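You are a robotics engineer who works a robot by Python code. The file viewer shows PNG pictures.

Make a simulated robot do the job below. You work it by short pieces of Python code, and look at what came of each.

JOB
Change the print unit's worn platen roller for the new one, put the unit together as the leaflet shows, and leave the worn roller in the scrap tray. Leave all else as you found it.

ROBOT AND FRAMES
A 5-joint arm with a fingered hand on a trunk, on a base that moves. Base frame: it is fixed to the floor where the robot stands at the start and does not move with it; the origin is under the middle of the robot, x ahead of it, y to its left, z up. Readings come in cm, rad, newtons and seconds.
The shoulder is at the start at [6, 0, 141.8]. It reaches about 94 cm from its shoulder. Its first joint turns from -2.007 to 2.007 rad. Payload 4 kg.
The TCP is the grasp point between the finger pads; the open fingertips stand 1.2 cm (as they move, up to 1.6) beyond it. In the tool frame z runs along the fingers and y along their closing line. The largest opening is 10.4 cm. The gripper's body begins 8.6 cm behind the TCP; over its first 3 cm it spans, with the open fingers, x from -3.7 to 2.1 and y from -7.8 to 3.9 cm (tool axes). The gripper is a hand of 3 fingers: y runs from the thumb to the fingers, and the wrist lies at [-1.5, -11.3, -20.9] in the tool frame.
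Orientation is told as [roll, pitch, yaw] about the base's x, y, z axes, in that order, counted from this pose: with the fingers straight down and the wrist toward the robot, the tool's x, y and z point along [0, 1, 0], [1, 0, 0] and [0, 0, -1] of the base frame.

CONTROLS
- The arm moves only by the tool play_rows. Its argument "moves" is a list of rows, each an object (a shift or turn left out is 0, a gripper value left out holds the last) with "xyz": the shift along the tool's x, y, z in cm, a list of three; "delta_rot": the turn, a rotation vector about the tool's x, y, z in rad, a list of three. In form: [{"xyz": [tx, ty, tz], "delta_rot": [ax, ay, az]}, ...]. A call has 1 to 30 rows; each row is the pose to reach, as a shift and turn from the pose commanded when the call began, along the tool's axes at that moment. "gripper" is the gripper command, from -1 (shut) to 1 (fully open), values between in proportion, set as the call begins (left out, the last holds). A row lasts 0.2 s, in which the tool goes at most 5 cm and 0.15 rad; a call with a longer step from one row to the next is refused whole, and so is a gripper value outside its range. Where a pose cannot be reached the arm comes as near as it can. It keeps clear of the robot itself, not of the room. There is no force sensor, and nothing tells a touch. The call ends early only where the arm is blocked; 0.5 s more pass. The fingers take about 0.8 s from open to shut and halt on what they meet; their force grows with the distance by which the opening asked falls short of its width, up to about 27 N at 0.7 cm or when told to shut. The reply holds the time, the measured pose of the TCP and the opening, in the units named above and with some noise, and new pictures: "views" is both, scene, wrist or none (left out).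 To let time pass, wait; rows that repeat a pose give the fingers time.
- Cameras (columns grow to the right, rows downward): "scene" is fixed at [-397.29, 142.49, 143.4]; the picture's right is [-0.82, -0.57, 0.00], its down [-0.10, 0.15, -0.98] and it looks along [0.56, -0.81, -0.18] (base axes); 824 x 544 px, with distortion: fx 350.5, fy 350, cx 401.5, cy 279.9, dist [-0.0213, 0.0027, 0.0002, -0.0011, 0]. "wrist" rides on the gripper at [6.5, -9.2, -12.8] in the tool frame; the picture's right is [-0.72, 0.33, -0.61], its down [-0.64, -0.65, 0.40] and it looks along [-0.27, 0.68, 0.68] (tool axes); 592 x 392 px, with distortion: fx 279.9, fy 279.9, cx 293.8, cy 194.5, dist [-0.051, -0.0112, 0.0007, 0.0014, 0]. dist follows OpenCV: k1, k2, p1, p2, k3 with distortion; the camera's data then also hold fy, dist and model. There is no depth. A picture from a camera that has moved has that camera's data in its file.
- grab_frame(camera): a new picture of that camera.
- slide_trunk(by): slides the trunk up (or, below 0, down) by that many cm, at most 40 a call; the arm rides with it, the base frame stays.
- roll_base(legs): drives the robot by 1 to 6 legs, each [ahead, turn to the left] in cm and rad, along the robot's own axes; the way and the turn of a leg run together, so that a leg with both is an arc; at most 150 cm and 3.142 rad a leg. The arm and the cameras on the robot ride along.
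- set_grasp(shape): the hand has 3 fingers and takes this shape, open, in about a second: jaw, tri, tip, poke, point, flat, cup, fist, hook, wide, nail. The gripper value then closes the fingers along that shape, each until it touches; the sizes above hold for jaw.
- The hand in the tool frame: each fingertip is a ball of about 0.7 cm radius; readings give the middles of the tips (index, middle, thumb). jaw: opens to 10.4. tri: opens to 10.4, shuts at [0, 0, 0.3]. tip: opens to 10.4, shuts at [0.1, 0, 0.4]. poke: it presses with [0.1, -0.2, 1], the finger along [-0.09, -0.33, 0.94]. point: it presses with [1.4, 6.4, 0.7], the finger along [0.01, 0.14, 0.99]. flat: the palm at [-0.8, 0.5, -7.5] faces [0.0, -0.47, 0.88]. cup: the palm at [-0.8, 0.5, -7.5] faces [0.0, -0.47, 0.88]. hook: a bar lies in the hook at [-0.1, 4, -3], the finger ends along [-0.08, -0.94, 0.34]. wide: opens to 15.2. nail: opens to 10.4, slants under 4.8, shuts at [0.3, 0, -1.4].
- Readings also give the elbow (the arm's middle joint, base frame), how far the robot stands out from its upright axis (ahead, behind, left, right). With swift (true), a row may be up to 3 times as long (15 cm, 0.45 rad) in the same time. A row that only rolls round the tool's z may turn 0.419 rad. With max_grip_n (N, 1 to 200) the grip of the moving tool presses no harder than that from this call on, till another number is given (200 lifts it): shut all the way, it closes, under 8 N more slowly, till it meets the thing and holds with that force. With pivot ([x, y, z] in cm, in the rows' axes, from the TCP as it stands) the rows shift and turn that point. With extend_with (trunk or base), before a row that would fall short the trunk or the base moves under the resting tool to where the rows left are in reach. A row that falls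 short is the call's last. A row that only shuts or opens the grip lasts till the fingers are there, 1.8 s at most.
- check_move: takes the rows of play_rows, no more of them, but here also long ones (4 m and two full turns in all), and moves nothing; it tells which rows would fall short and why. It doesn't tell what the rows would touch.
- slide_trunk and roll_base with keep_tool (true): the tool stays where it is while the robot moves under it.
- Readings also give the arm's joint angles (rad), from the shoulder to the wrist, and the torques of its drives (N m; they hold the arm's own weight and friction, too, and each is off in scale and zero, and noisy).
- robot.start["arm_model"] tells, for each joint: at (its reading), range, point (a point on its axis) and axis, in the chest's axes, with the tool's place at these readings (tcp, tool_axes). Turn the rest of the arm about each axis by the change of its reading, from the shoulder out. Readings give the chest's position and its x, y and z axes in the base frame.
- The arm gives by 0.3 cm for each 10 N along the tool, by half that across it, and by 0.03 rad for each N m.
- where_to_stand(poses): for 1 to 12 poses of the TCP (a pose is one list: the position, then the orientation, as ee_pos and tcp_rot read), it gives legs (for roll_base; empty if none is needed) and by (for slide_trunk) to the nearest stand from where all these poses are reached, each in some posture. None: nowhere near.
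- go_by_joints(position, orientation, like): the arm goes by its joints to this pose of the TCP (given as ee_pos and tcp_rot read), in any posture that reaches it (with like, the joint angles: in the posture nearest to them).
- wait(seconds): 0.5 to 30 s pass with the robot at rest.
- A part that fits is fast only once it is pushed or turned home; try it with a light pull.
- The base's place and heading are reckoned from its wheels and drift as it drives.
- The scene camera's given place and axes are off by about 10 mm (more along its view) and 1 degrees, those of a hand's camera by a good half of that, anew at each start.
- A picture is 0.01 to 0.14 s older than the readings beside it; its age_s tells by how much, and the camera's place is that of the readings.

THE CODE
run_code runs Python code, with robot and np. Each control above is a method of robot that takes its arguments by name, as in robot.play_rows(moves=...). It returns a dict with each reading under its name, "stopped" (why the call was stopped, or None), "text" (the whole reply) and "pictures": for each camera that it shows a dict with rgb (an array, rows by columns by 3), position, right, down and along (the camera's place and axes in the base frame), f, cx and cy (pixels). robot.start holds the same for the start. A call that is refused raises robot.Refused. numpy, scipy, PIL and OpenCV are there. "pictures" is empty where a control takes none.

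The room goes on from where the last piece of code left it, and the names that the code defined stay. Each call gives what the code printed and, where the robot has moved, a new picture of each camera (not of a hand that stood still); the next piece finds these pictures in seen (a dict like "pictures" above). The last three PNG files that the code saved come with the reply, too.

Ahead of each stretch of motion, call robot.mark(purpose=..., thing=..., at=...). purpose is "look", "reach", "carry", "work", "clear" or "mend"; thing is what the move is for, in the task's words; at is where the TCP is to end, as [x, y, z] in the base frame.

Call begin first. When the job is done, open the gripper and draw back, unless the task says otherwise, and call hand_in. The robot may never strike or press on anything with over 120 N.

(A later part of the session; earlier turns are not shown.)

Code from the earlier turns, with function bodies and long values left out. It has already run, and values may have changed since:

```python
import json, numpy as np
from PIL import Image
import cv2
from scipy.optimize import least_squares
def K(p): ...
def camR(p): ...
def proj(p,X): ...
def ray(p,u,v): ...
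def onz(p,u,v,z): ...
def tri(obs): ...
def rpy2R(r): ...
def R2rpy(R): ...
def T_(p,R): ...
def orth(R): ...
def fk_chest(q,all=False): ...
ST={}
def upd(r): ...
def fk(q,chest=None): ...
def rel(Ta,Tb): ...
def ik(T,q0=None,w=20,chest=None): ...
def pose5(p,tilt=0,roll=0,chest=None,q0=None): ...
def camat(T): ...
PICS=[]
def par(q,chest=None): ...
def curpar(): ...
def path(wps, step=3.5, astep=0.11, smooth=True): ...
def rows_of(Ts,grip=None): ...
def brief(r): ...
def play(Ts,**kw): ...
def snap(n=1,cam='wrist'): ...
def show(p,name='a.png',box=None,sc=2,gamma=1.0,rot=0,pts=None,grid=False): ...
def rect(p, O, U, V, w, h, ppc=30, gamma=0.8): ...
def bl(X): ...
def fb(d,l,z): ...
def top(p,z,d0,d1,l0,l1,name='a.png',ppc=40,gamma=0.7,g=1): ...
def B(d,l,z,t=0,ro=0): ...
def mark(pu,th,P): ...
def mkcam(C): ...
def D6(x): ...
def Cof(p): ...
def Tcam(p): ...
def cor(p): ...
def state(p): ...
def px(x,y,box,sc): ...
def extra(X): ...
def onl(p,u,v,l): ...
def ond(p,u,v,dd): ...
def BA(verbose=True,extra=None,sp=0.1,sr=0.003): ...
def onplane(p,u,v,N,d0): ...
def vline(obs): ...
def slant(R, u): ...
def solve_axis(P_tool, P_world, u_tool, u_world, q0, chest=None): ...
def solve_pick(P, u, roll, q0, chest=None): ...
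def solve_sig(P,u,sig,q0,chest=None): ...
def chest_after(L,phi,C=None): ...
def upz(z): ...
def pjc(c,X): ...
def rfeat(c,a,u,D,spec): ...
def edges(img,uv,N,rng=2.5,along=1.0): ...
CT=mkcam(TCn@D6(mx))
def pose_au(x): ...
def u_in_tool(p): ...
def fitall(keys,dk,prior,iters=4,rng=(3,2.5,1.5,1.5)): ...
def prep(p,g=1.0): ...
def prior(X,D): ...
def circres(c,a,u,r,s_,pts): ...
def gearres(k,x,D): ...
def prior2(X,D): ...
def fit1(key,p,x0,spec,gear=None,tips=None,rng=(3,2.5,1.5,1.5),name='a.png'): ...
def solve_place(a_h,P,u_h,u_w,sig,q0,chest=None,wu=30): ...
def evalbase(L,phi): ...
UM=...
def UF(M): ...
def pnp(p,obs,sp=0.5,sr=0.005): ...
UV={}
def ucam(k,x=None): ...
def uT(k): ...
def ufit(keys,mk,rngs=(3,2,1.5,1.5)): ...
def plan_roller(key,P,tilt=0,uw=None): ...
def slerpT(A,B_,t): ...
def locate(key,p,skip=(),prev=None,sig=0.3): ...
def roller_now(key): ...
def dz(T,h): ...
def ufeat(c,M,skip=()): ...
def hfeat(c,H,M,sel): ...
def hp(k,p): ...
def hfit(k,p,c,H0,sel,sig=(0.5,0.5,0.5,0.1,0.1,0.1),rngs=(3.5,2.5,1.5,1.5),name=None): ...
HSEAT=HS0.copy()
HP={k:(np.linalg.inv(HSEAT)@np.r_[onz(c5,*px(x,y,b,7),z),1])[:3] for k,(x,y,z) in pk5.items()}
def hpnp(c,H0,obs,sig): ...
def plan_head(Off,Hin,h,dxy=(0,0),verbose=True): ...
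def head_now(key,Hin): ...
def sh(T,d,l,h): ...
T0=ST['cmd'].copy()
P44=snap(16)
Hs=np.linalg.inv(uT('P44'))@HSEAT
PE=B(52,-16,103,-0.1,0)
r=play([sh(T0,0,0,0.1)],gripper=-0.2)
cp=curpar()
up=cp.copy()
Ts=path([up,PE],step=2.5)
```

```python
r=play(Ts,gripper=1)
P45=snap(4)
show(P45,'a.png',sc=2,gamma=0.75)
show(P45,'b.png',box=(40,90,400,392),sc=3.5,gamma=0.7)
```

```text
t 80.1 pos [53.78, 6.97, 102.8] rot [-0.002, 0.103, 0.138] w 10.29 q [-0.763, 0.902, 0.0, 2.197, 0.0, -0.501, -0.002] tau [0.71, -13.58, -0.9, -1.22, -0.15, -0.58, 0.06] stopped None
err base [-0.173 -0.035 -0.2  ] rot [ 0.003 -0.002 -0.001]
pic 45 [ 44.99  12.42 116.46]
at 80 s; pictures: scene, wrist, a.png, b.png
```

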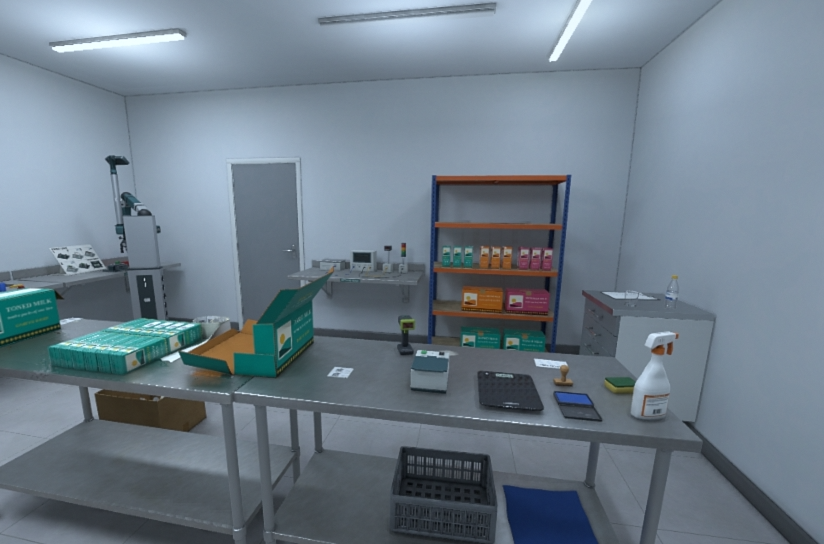

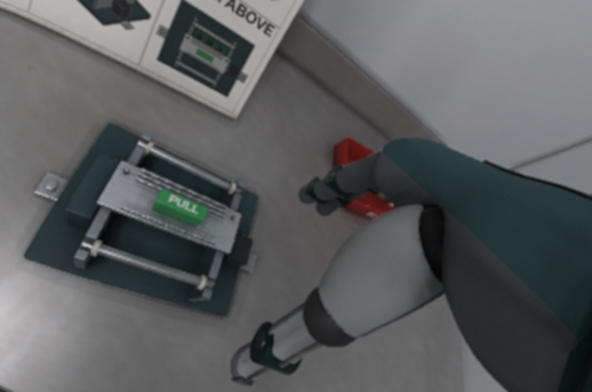

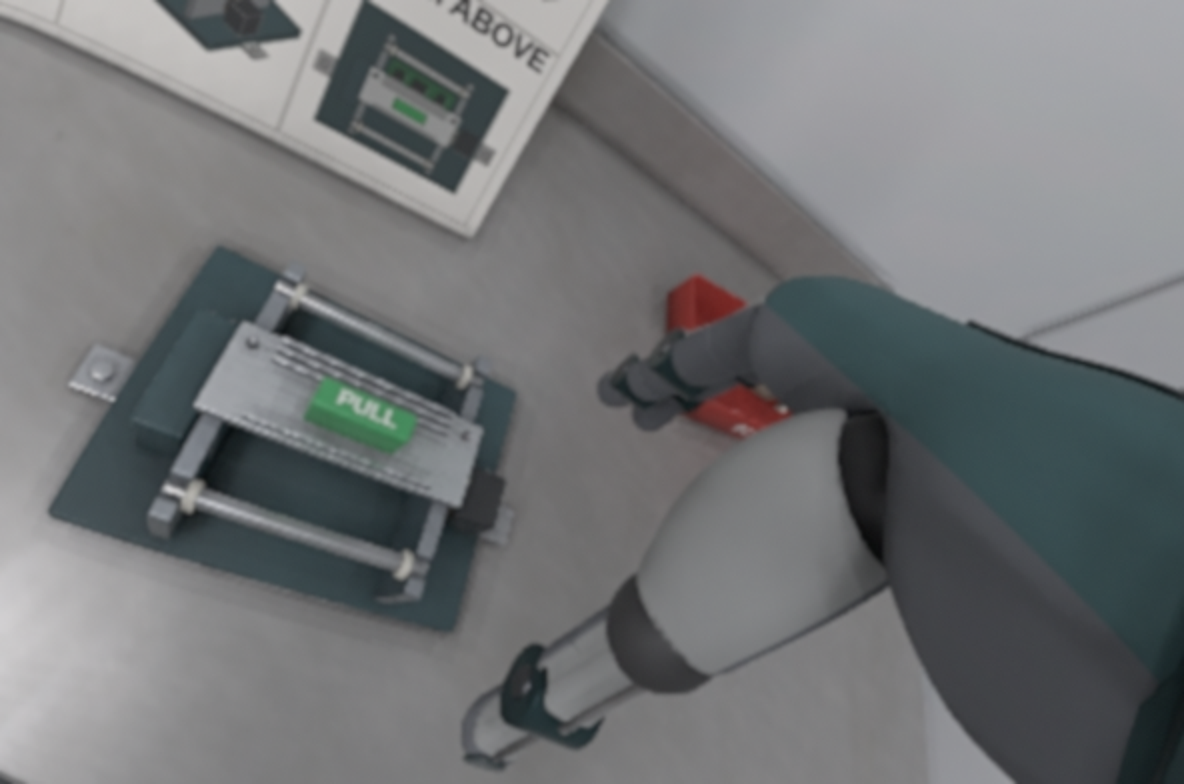

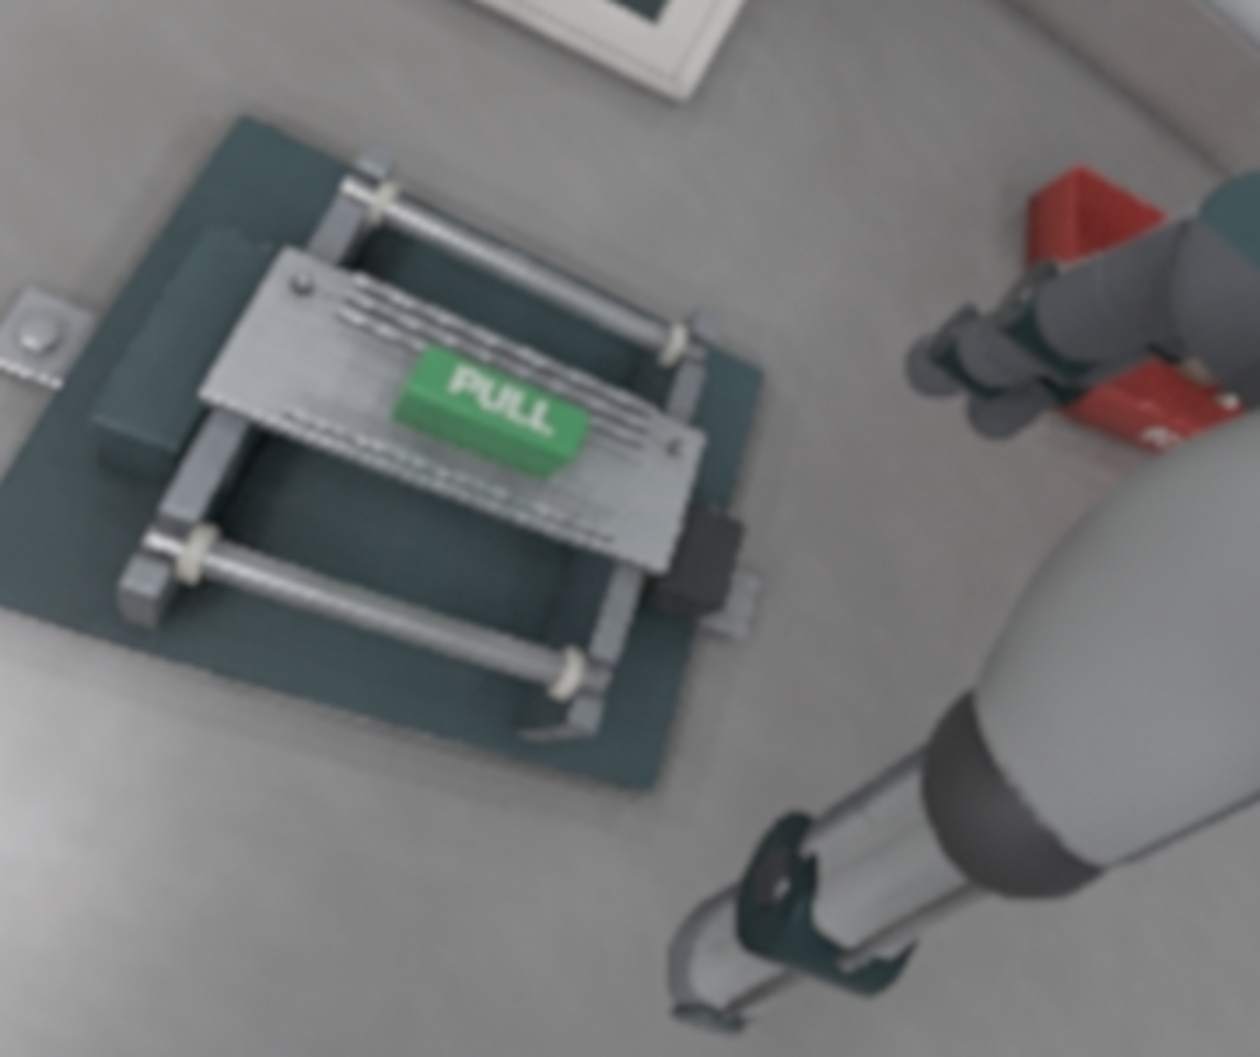

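```python
show(PICS[3],'a.png',sc=2,gamma=0.7)
show(PICS[31],'b.png',sc=2,gamma=0.6)
show(P45,'c.png',box=(140,0,300,125),sc=7,gamma=0.8)
```

```text
at 80 s; pictures: a.png, b.png, c.png
```

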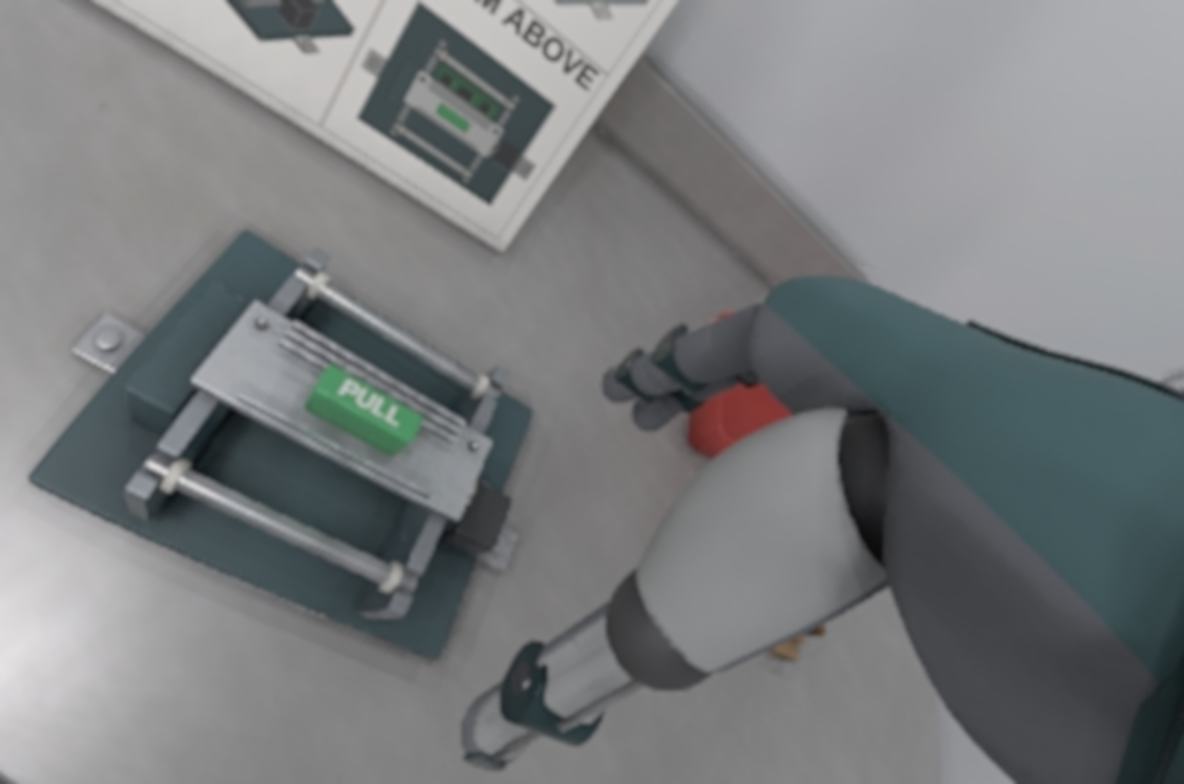

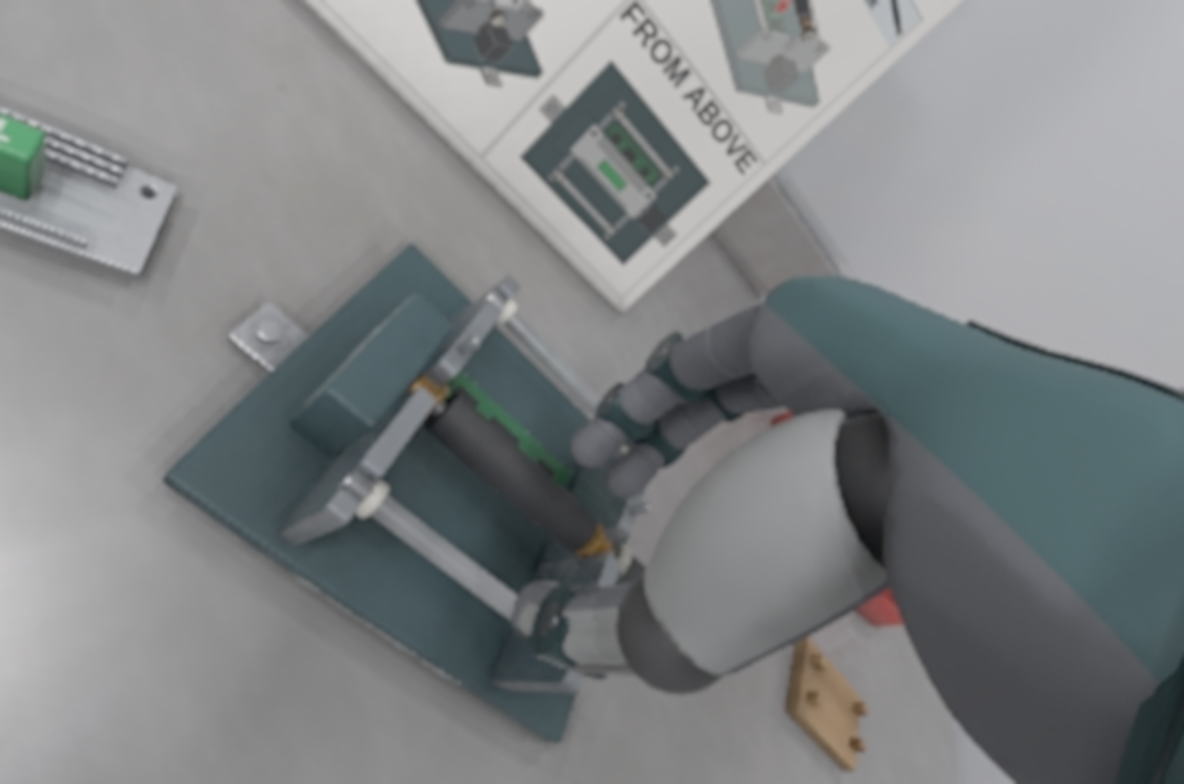

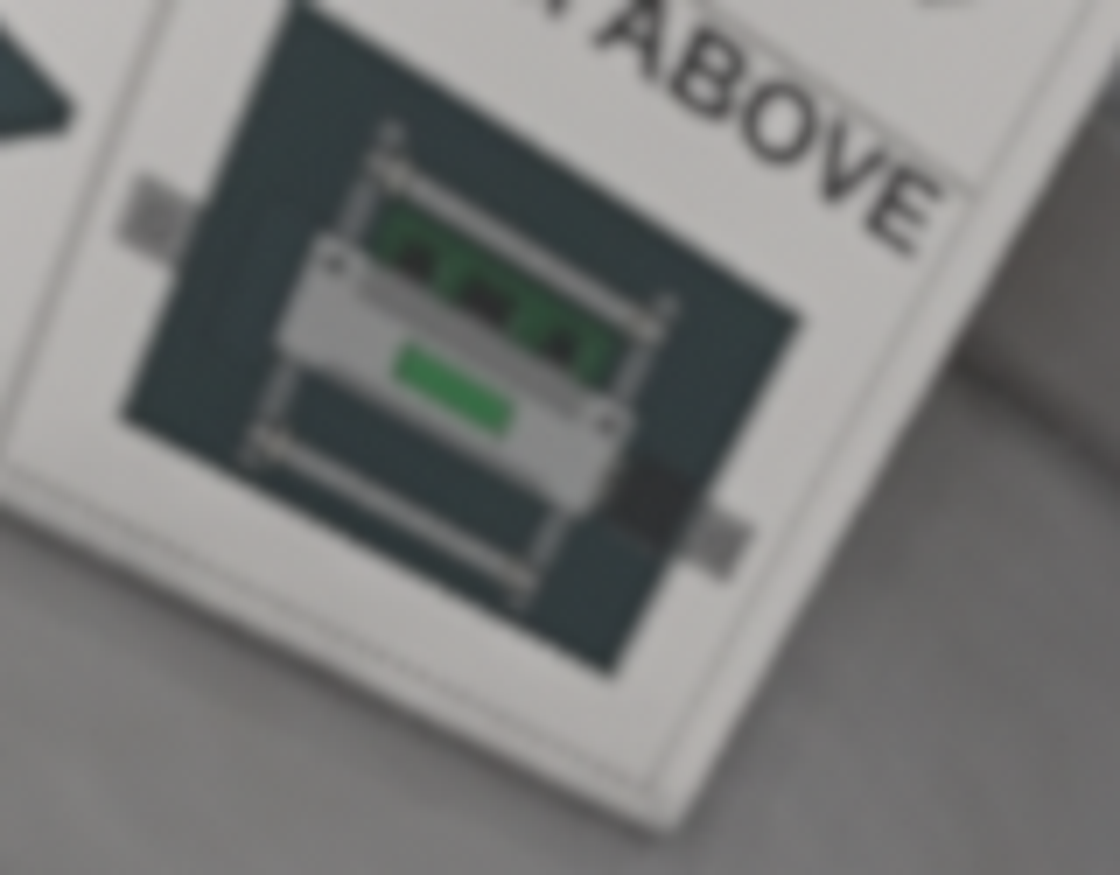

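```python
print(list(UV.keys()))
skip=('sf','li_f','lo_f','li_b','lo_b')
prev='P3' if 'P3' in UV else 'P44'
locate('P45',P45,skip,prev)
pts=np.array([HP[k] for k in HP]+[[-5.6,1.436,0],[-6.425,2.205,0]])
W=(HSEAT[:3,:3]@pts.T).T+HSEAT[:3,3]
show(P45,'a.png',box=(70,120,270,300),sc=6,gamma=0.7,pts=pjc(ucam('P45'),W))
if 'P3' in UV: show(UV['P3'][0],'b.png',box=(70,120,270,300),sc=6,gamma=0.7,pts=pjc(ucam('P3'),W))
```

```text
['P25', 'P10', 'P11', 'P12', 'P13', 'P14', 'P6', 'P3', 'P26', 'P27', 'P28', 'P29', 'P30', 'P31', 'P4', 'P5', 'P40', 'P41', 'P42', 'P43', 'P44']
P45 [-0.296  0.026 -1.054  0.045  0.007  0.009] sd [0.043 0.055 0.051] tcp [ 51.842 -16.176 103.875] n 47 rms 0.67
Traceback (most recent call last):
  File "code76", line 7, in <module>
    show(P45,'a.png',box=(70,120,270,300),sc=6,gamma=0.7,pts=pjc(ucam('P45'),W))
                                                                 ~~~~^^^^^^^
  File "code46", line 41, in ucam
    def ucam(k,x=None): return mkcam(Tcam(UV[k][0])@D6(UV[k][1] if x is None else x)@TCc)
                               ~~~~~^^^^^^^^^^^^^^^^^^^^^^^^^^^^^^^^^^^^^^^^^^^^^^^^^^^^^
  File "code15", line 27, in mkcam
    def mkcam(C): return dict(position=C[:3,3],right=C[:3,0],down=C[:3,1],along=C[:3,2],f=279.9,fy=279.9,cx=293.8,cy=194.5,dist=W['dist'])
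                                                                                                                                ~^^^^^^^^
IndexError: only integers, slices (`:`), ellipsis (`...`), numpy.newaxis (`None`) and integer or boolean arrays are valid indices
at 80 s; pictures: none, as the robot has not moved
```

```python
HW=W; W=dict(PICS[3]); print(W['dist'])
for k in ('P3','P6','P25','P31','P44'): print(k,np.round(UV[k][1],3))
for pv in (None,'P44','P3'):
    locate('P45',P45,skip,pv)
locate('P45',P45,skip,'P44')
show(P45,'a.png',box=(70,120,270,300),sc=6,gamma=0.7,pts=pjc(ucam('P45'),HW))
show(UV['P3'][0],'b.png',box=(70,120,270,300),sc=6,gamma=0.7,pts=pjc(ucam('P3'),HW))
```

```text
[-0.051 -0.011  0.001  0.001  0.   ]
P3 [-0.033 -0.056 -0.023 -0.001 -0.006  0.001]
P6 [ 0.018 -0.102  0.032  0.002 -0.002  0.   ]
P25 [ 0.334 -0.143 -0.089  0.001 -0.003 -0.003]
P31 [ 0.125 -0.048  0.113  0.002  0.004 -0.003]
P44 [ 0.376 -0.16  -0.26   0.    -0.002 -0.003]
P45 [ 0.676  0.406 -0.098  0.024 -0.019  0.007] sd [0.036 0.04  0.034] tcp [ 52.39  -15.327 102.885] n 56 rms 0.51
P45 [ 0.531  0.432 -0.049  0.021 -0.009 -0.005] sd [0.024 0.034 0.032] tcp [ 52.369 -15.471 102.833] n 57 rms 0.17
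P45 [-0.296  0.026 -1.054  0.045  0.007  0.009] sd [0.043 0.055 0.051] tcp [ 51.842 -16.176 103.875] n 47 rms 0.67
P45 [ 0.531  0.432 -0.049  0.021 -0.009 -0.005] sd [0.024 0.034 0.032] tcp [ 52.369 -15.471 102.833] n 57 rms 0.17
at 80 s; pictures: a.png, b.png
```

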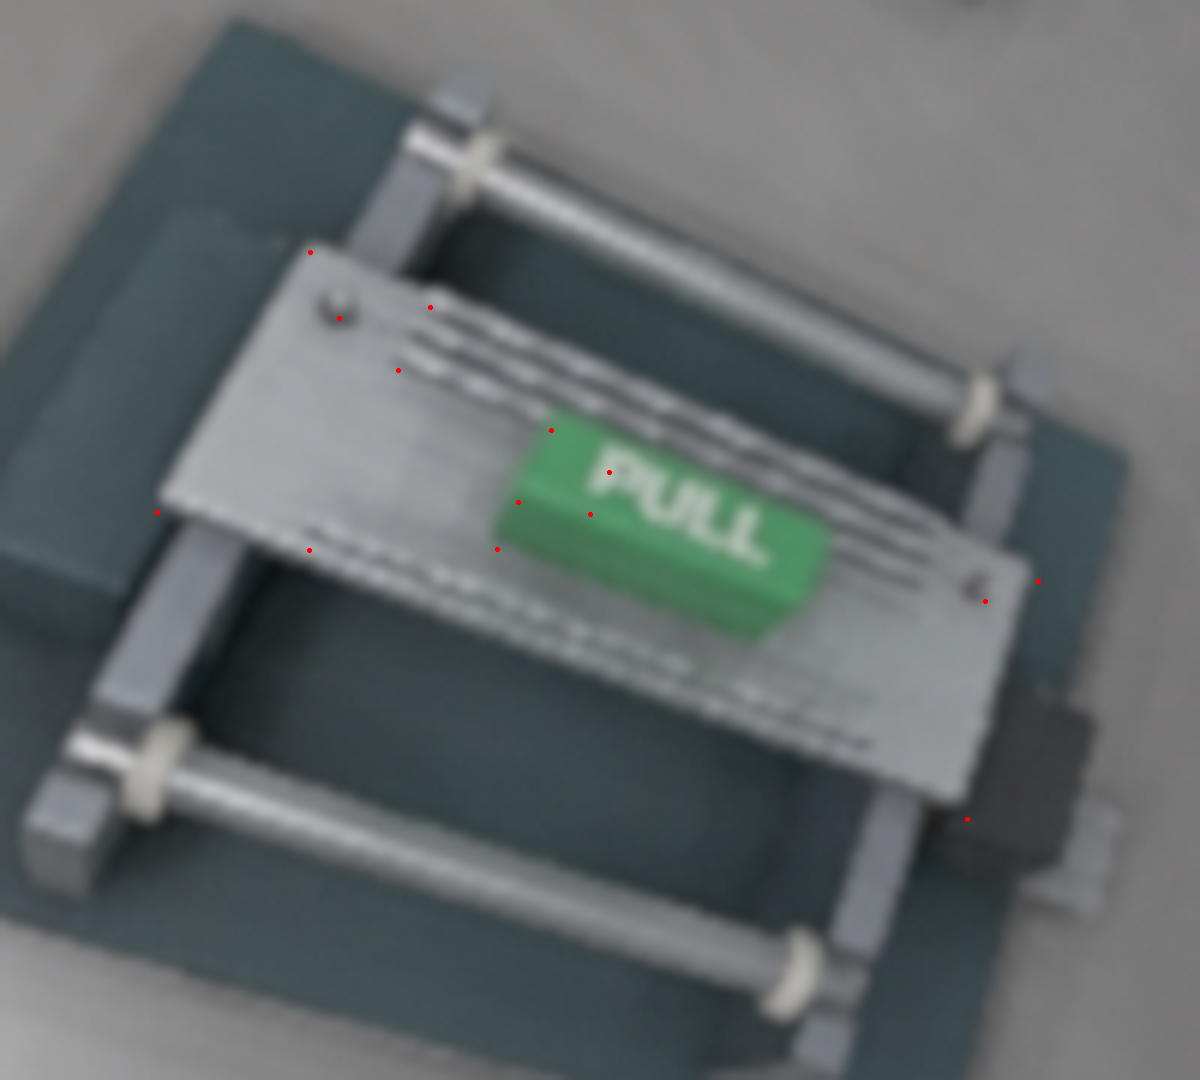

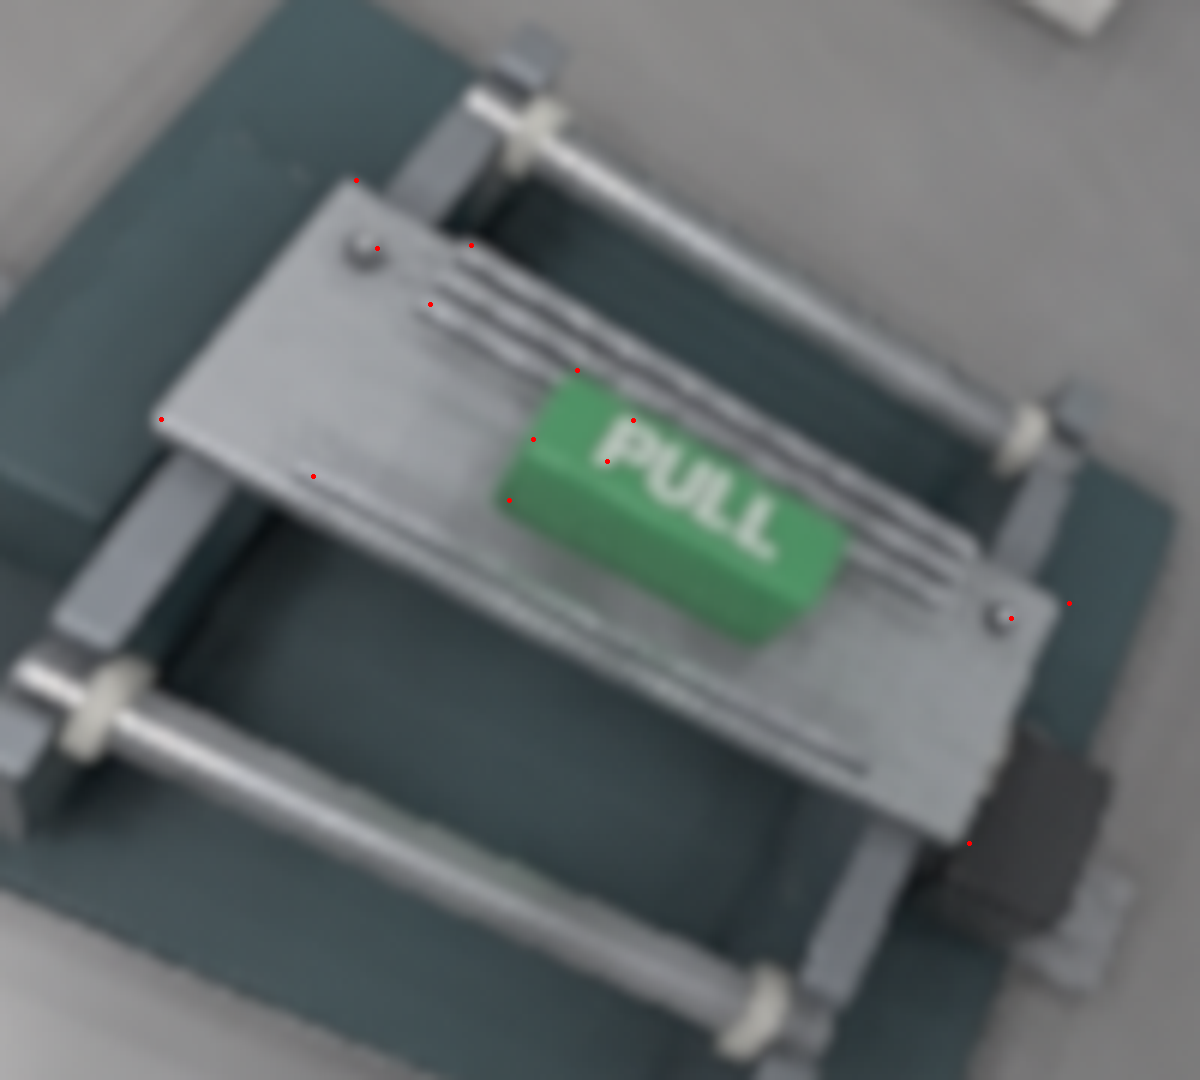

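```python
print(UM)
uv,N,tag=ufeat(ucam('P45'),UM,skip)
show(P45,'a.png',box=(15,110,275,325),sc=5,gamma=0.7,pts=uv)
uv3,N3,tag3=ufeat(ucam('P3'),UM,skip)
show(UV['P3'][0],'b.png',box=(10,110,275,335),sc=5,gamma=0.7,pts=uv3)
```

```text
{'li': np.float64(-4.884916240344651), 'lo': np.float64(-4.125140281603555), 'ri': np.float64(-14.80662432157458), 'ro': np.float64(-15.580978237481228), 'zw': np.float64(90.06583792462166), 'sf': np.float64(55.39775108488358), 'sb': 56.98, 'd1': np.float64(51.22044176933774), 'z1': np.float64(89.38212375394956), 'd2': np.float64(62.41325076581386), 'z2': np.float64(88.77412849687208), 'rr': np.float64(0.3899731827316605), 'bl': np.float64(0.04584398064762942), 'bb': np.float64(65.21108931707795), 'bf': 49.42, 'zb': np.float64(84.85694057387965), 'wf': 50.0, 'cf': 53.56, 'cz': 88.5, 'yaw': np.float64(0.005456844744718942), 'slope': 0.0}
at 80 s; pictures: a.png, b.png
```

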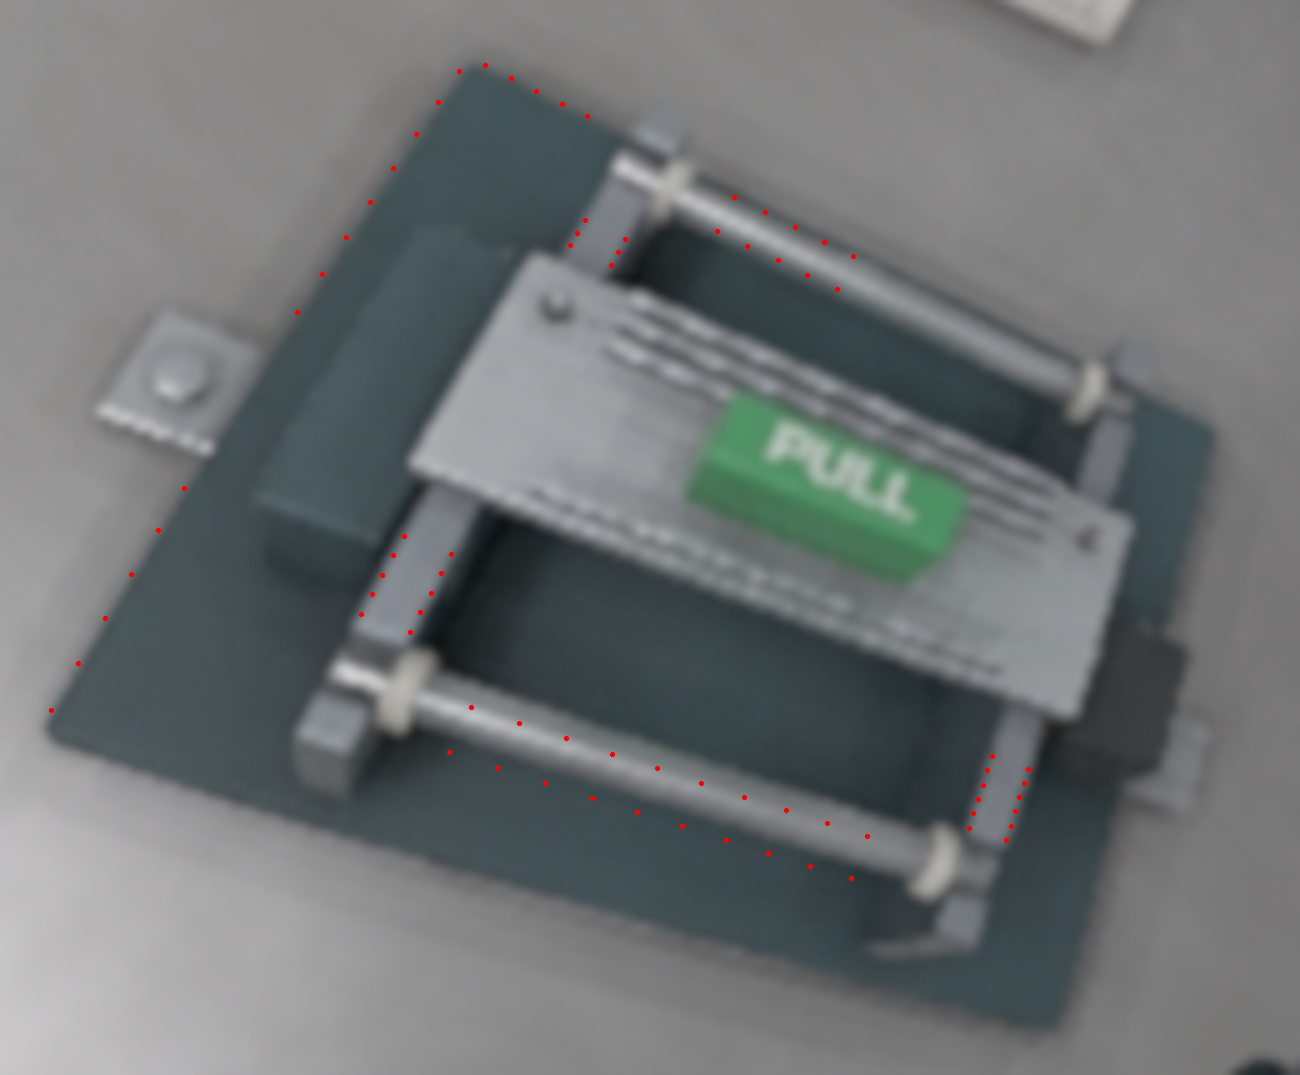

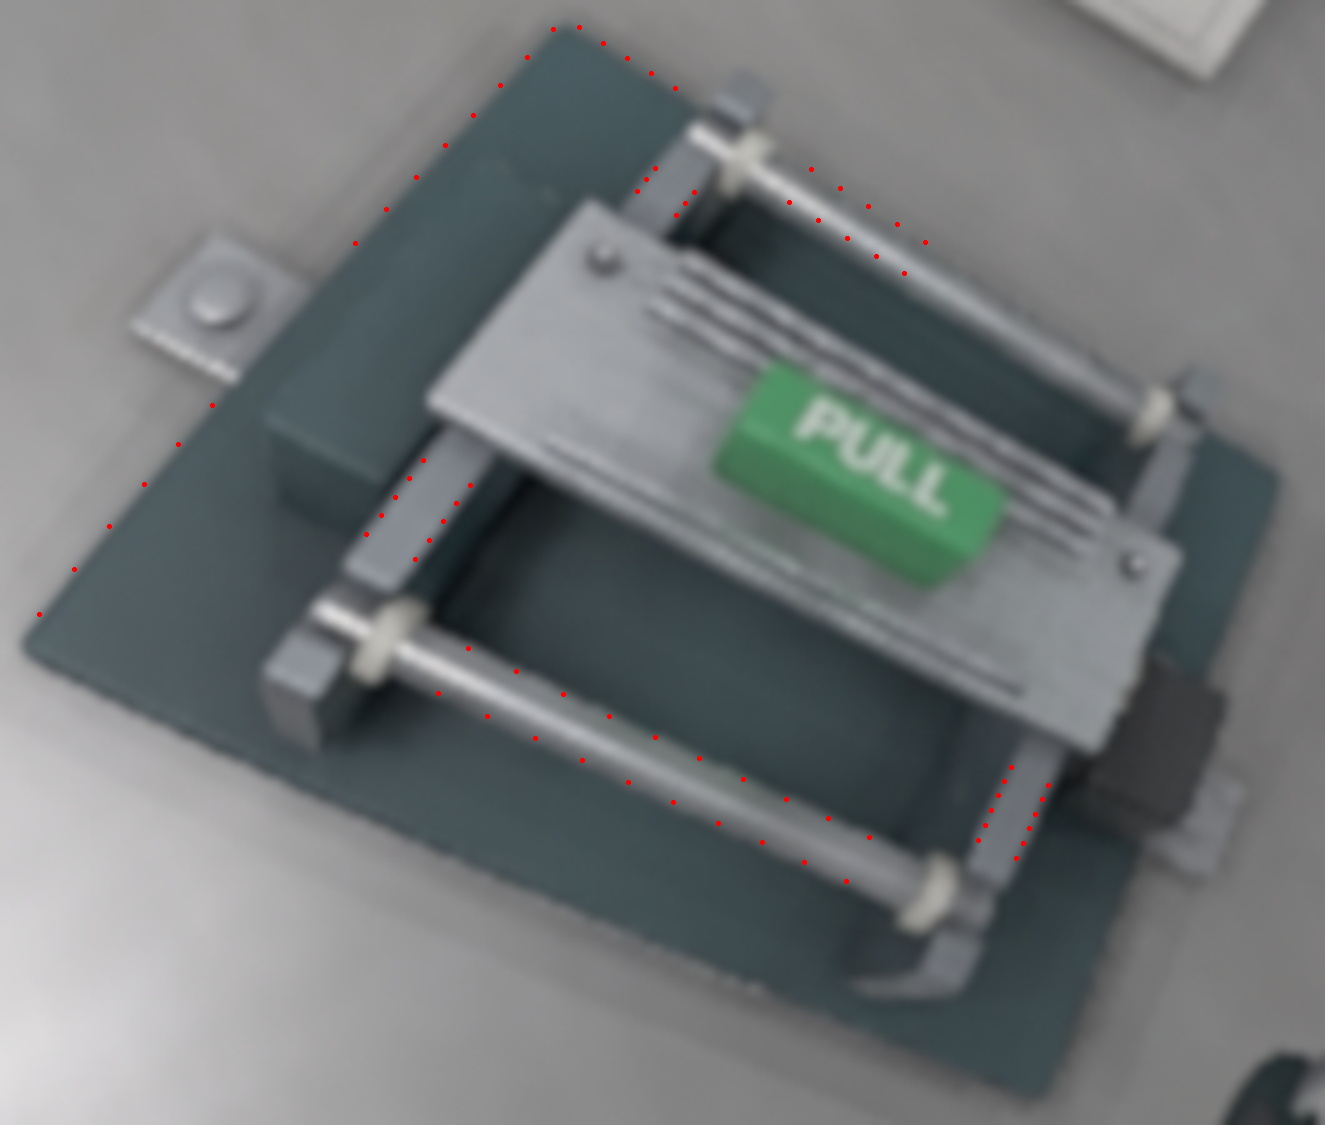

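```python
c3=ucam('P3')
def back(c,uv,z):
    f=lambda xy: (pjc(c,np.r_[xy,z])[0]-uv)
    return np.r_[least_squares(f,[55,14]).x,z]
a3=np.array([(563,22),(22,648),(1045,1100),(1280,478),(388,640),(930,897),(745,160),(1153,418)])/5+[10-0.5,110-0.5]
a45=np.array([(470,62),(45,735),(1053,1030),(1216,432),(407,692),(935,862),(673,188),(1087,393)])/5+[15-0.5,110-0.5]
zs=[84.86]*4+[89.38]*2+[88.77]*2
X3=np.array([back(c3,u_,z_) for u_,z_ in zip(a3,zs)])
rr_=least_squares(lambda x: np.r_[(pjc(ucam('P45',x),X3)-a45).ravel()/0.5,x[:3]/0.5,x[3:]/0.006],np.zeros(6))
print(np.round(rr_.x,3),np.round(rr_.fun*0.5,2))
UV['P45'][1]=rr_.x.copy()
ufit(['P45'],[],rngs=(1.5,1.2,1.2))
c45=ucam('P45'); c45['rgb']=P45['rgb']; c3['rgb']=UV['P3'][0]['rgb']
def rectz(c,z,ppc=50):
    dd,ll=np.meshgrid(np.linspace(64,49,15*ppc),np.linspace(-2,-18,16*ppc),indexing='ij')
    Pw=dd.ravel()[:,None]*fb(1,0,0)+ll.ravel()[:,None]*fb(0,1,0)+np.array([0,0,z])
    u_=pjc(c,Pw).astype(np.float32)
    return cv2.remap(c['rgb'].astype(np.float32),u_[:,0].reshape(dd.shape),u_[:,1].reshape(dd.shape),cv2.INTER_CUBIC)
I3=rectz(c3,90.2);I45=rectz(c45,90.2)
g3=I3.mean(2);g45=I45.mean(2)
Image.fromarray(np.clip(255*(np.clip(np.hstack([I3,I45]),0,255)/255)**0.7,0,255).astype(np.uint8)).save('a.png')
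Image.fromarray(np.clip(255*(np.clip(np.dstack([g3,g45*g3.mean()/g45.mean(),g45*g3.mean()/g45.mean()]),0,255)/255)**0.7,0,255).astype(np.uint8)).save('b.png')
```

```text
[ 0.36  -0.223 -0.082 -0.001 -0.004 -0.002] [-0.1  -0.02  0.48 -0.35  0.65  0.2  -0.68 -0.31 -0.4  -0.32 -0.02  0.55 -0.33  0.16  0.37  0.1   0.36 -0.22 -0.08 -0.08 -0.34 -0.17]
P45 [ 0.349 -0.164  0.035  0.001 -0.003 -0.003] sd [0.023 0.028 0.031] tcp [ 51.741 -15.474 102.808] n 70 rms 0.17
at 80 s; pictures: a.png, b.png
```

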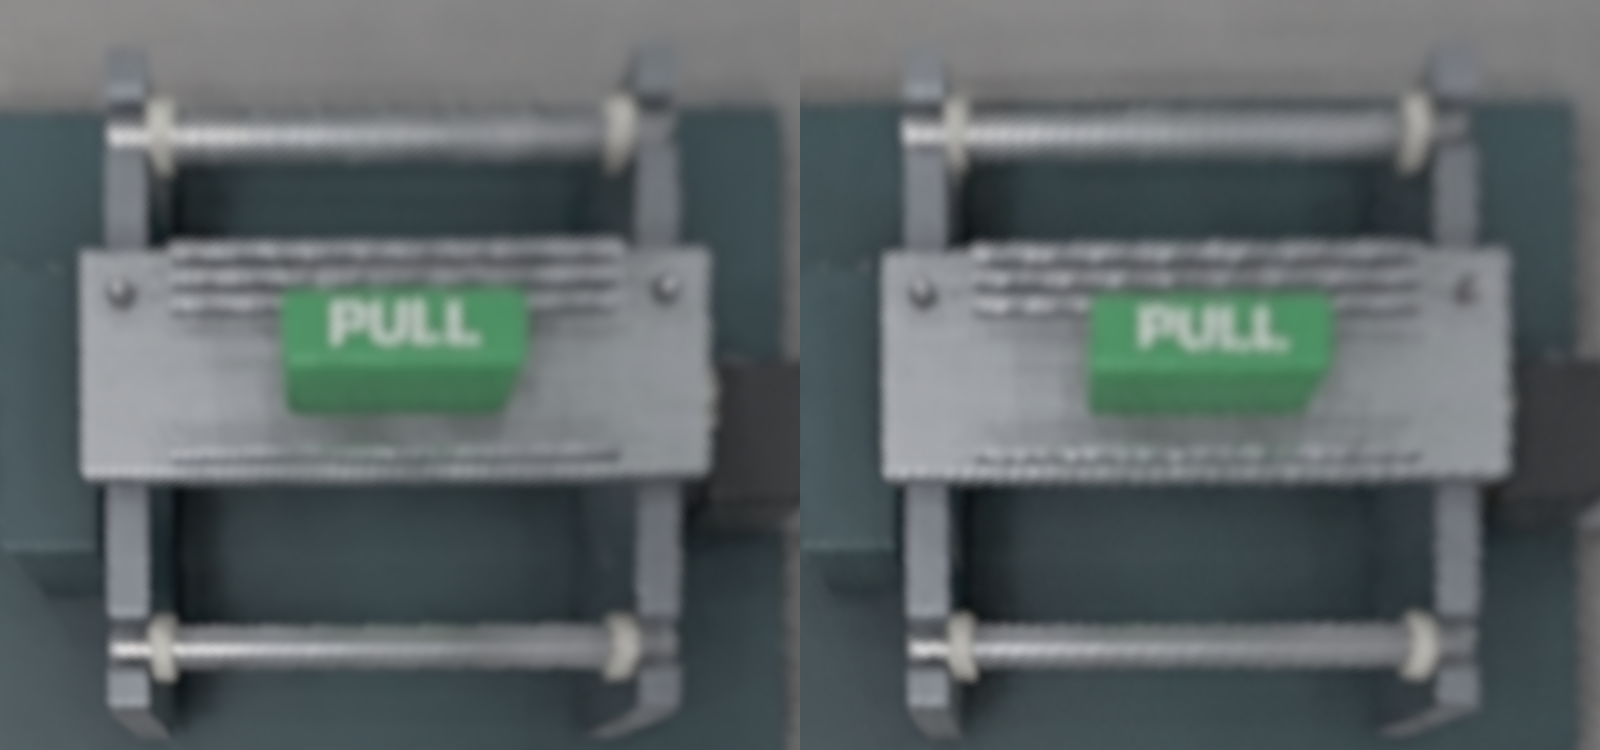

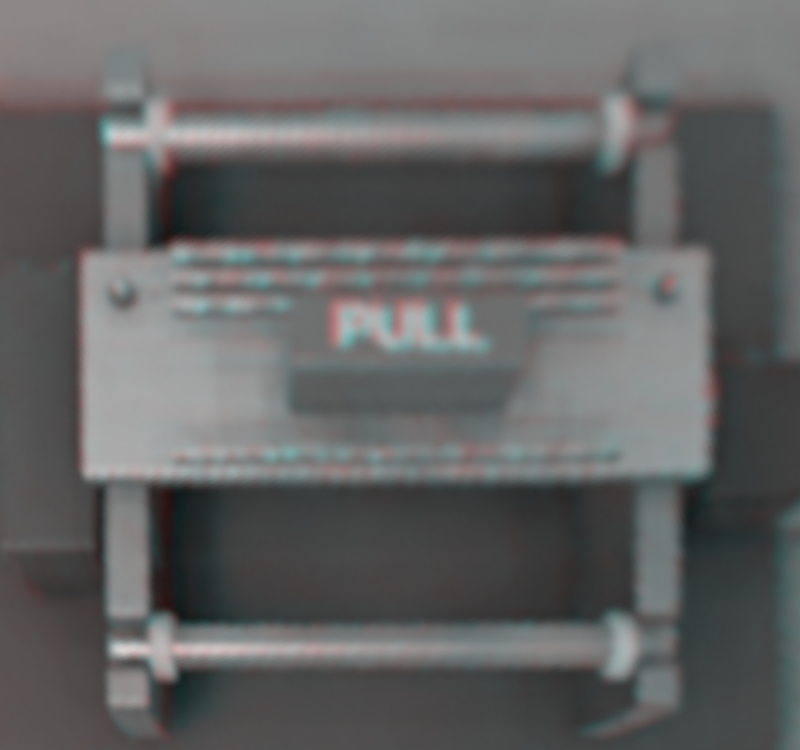

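Request:
hand_in()

```text
Handed in.
```

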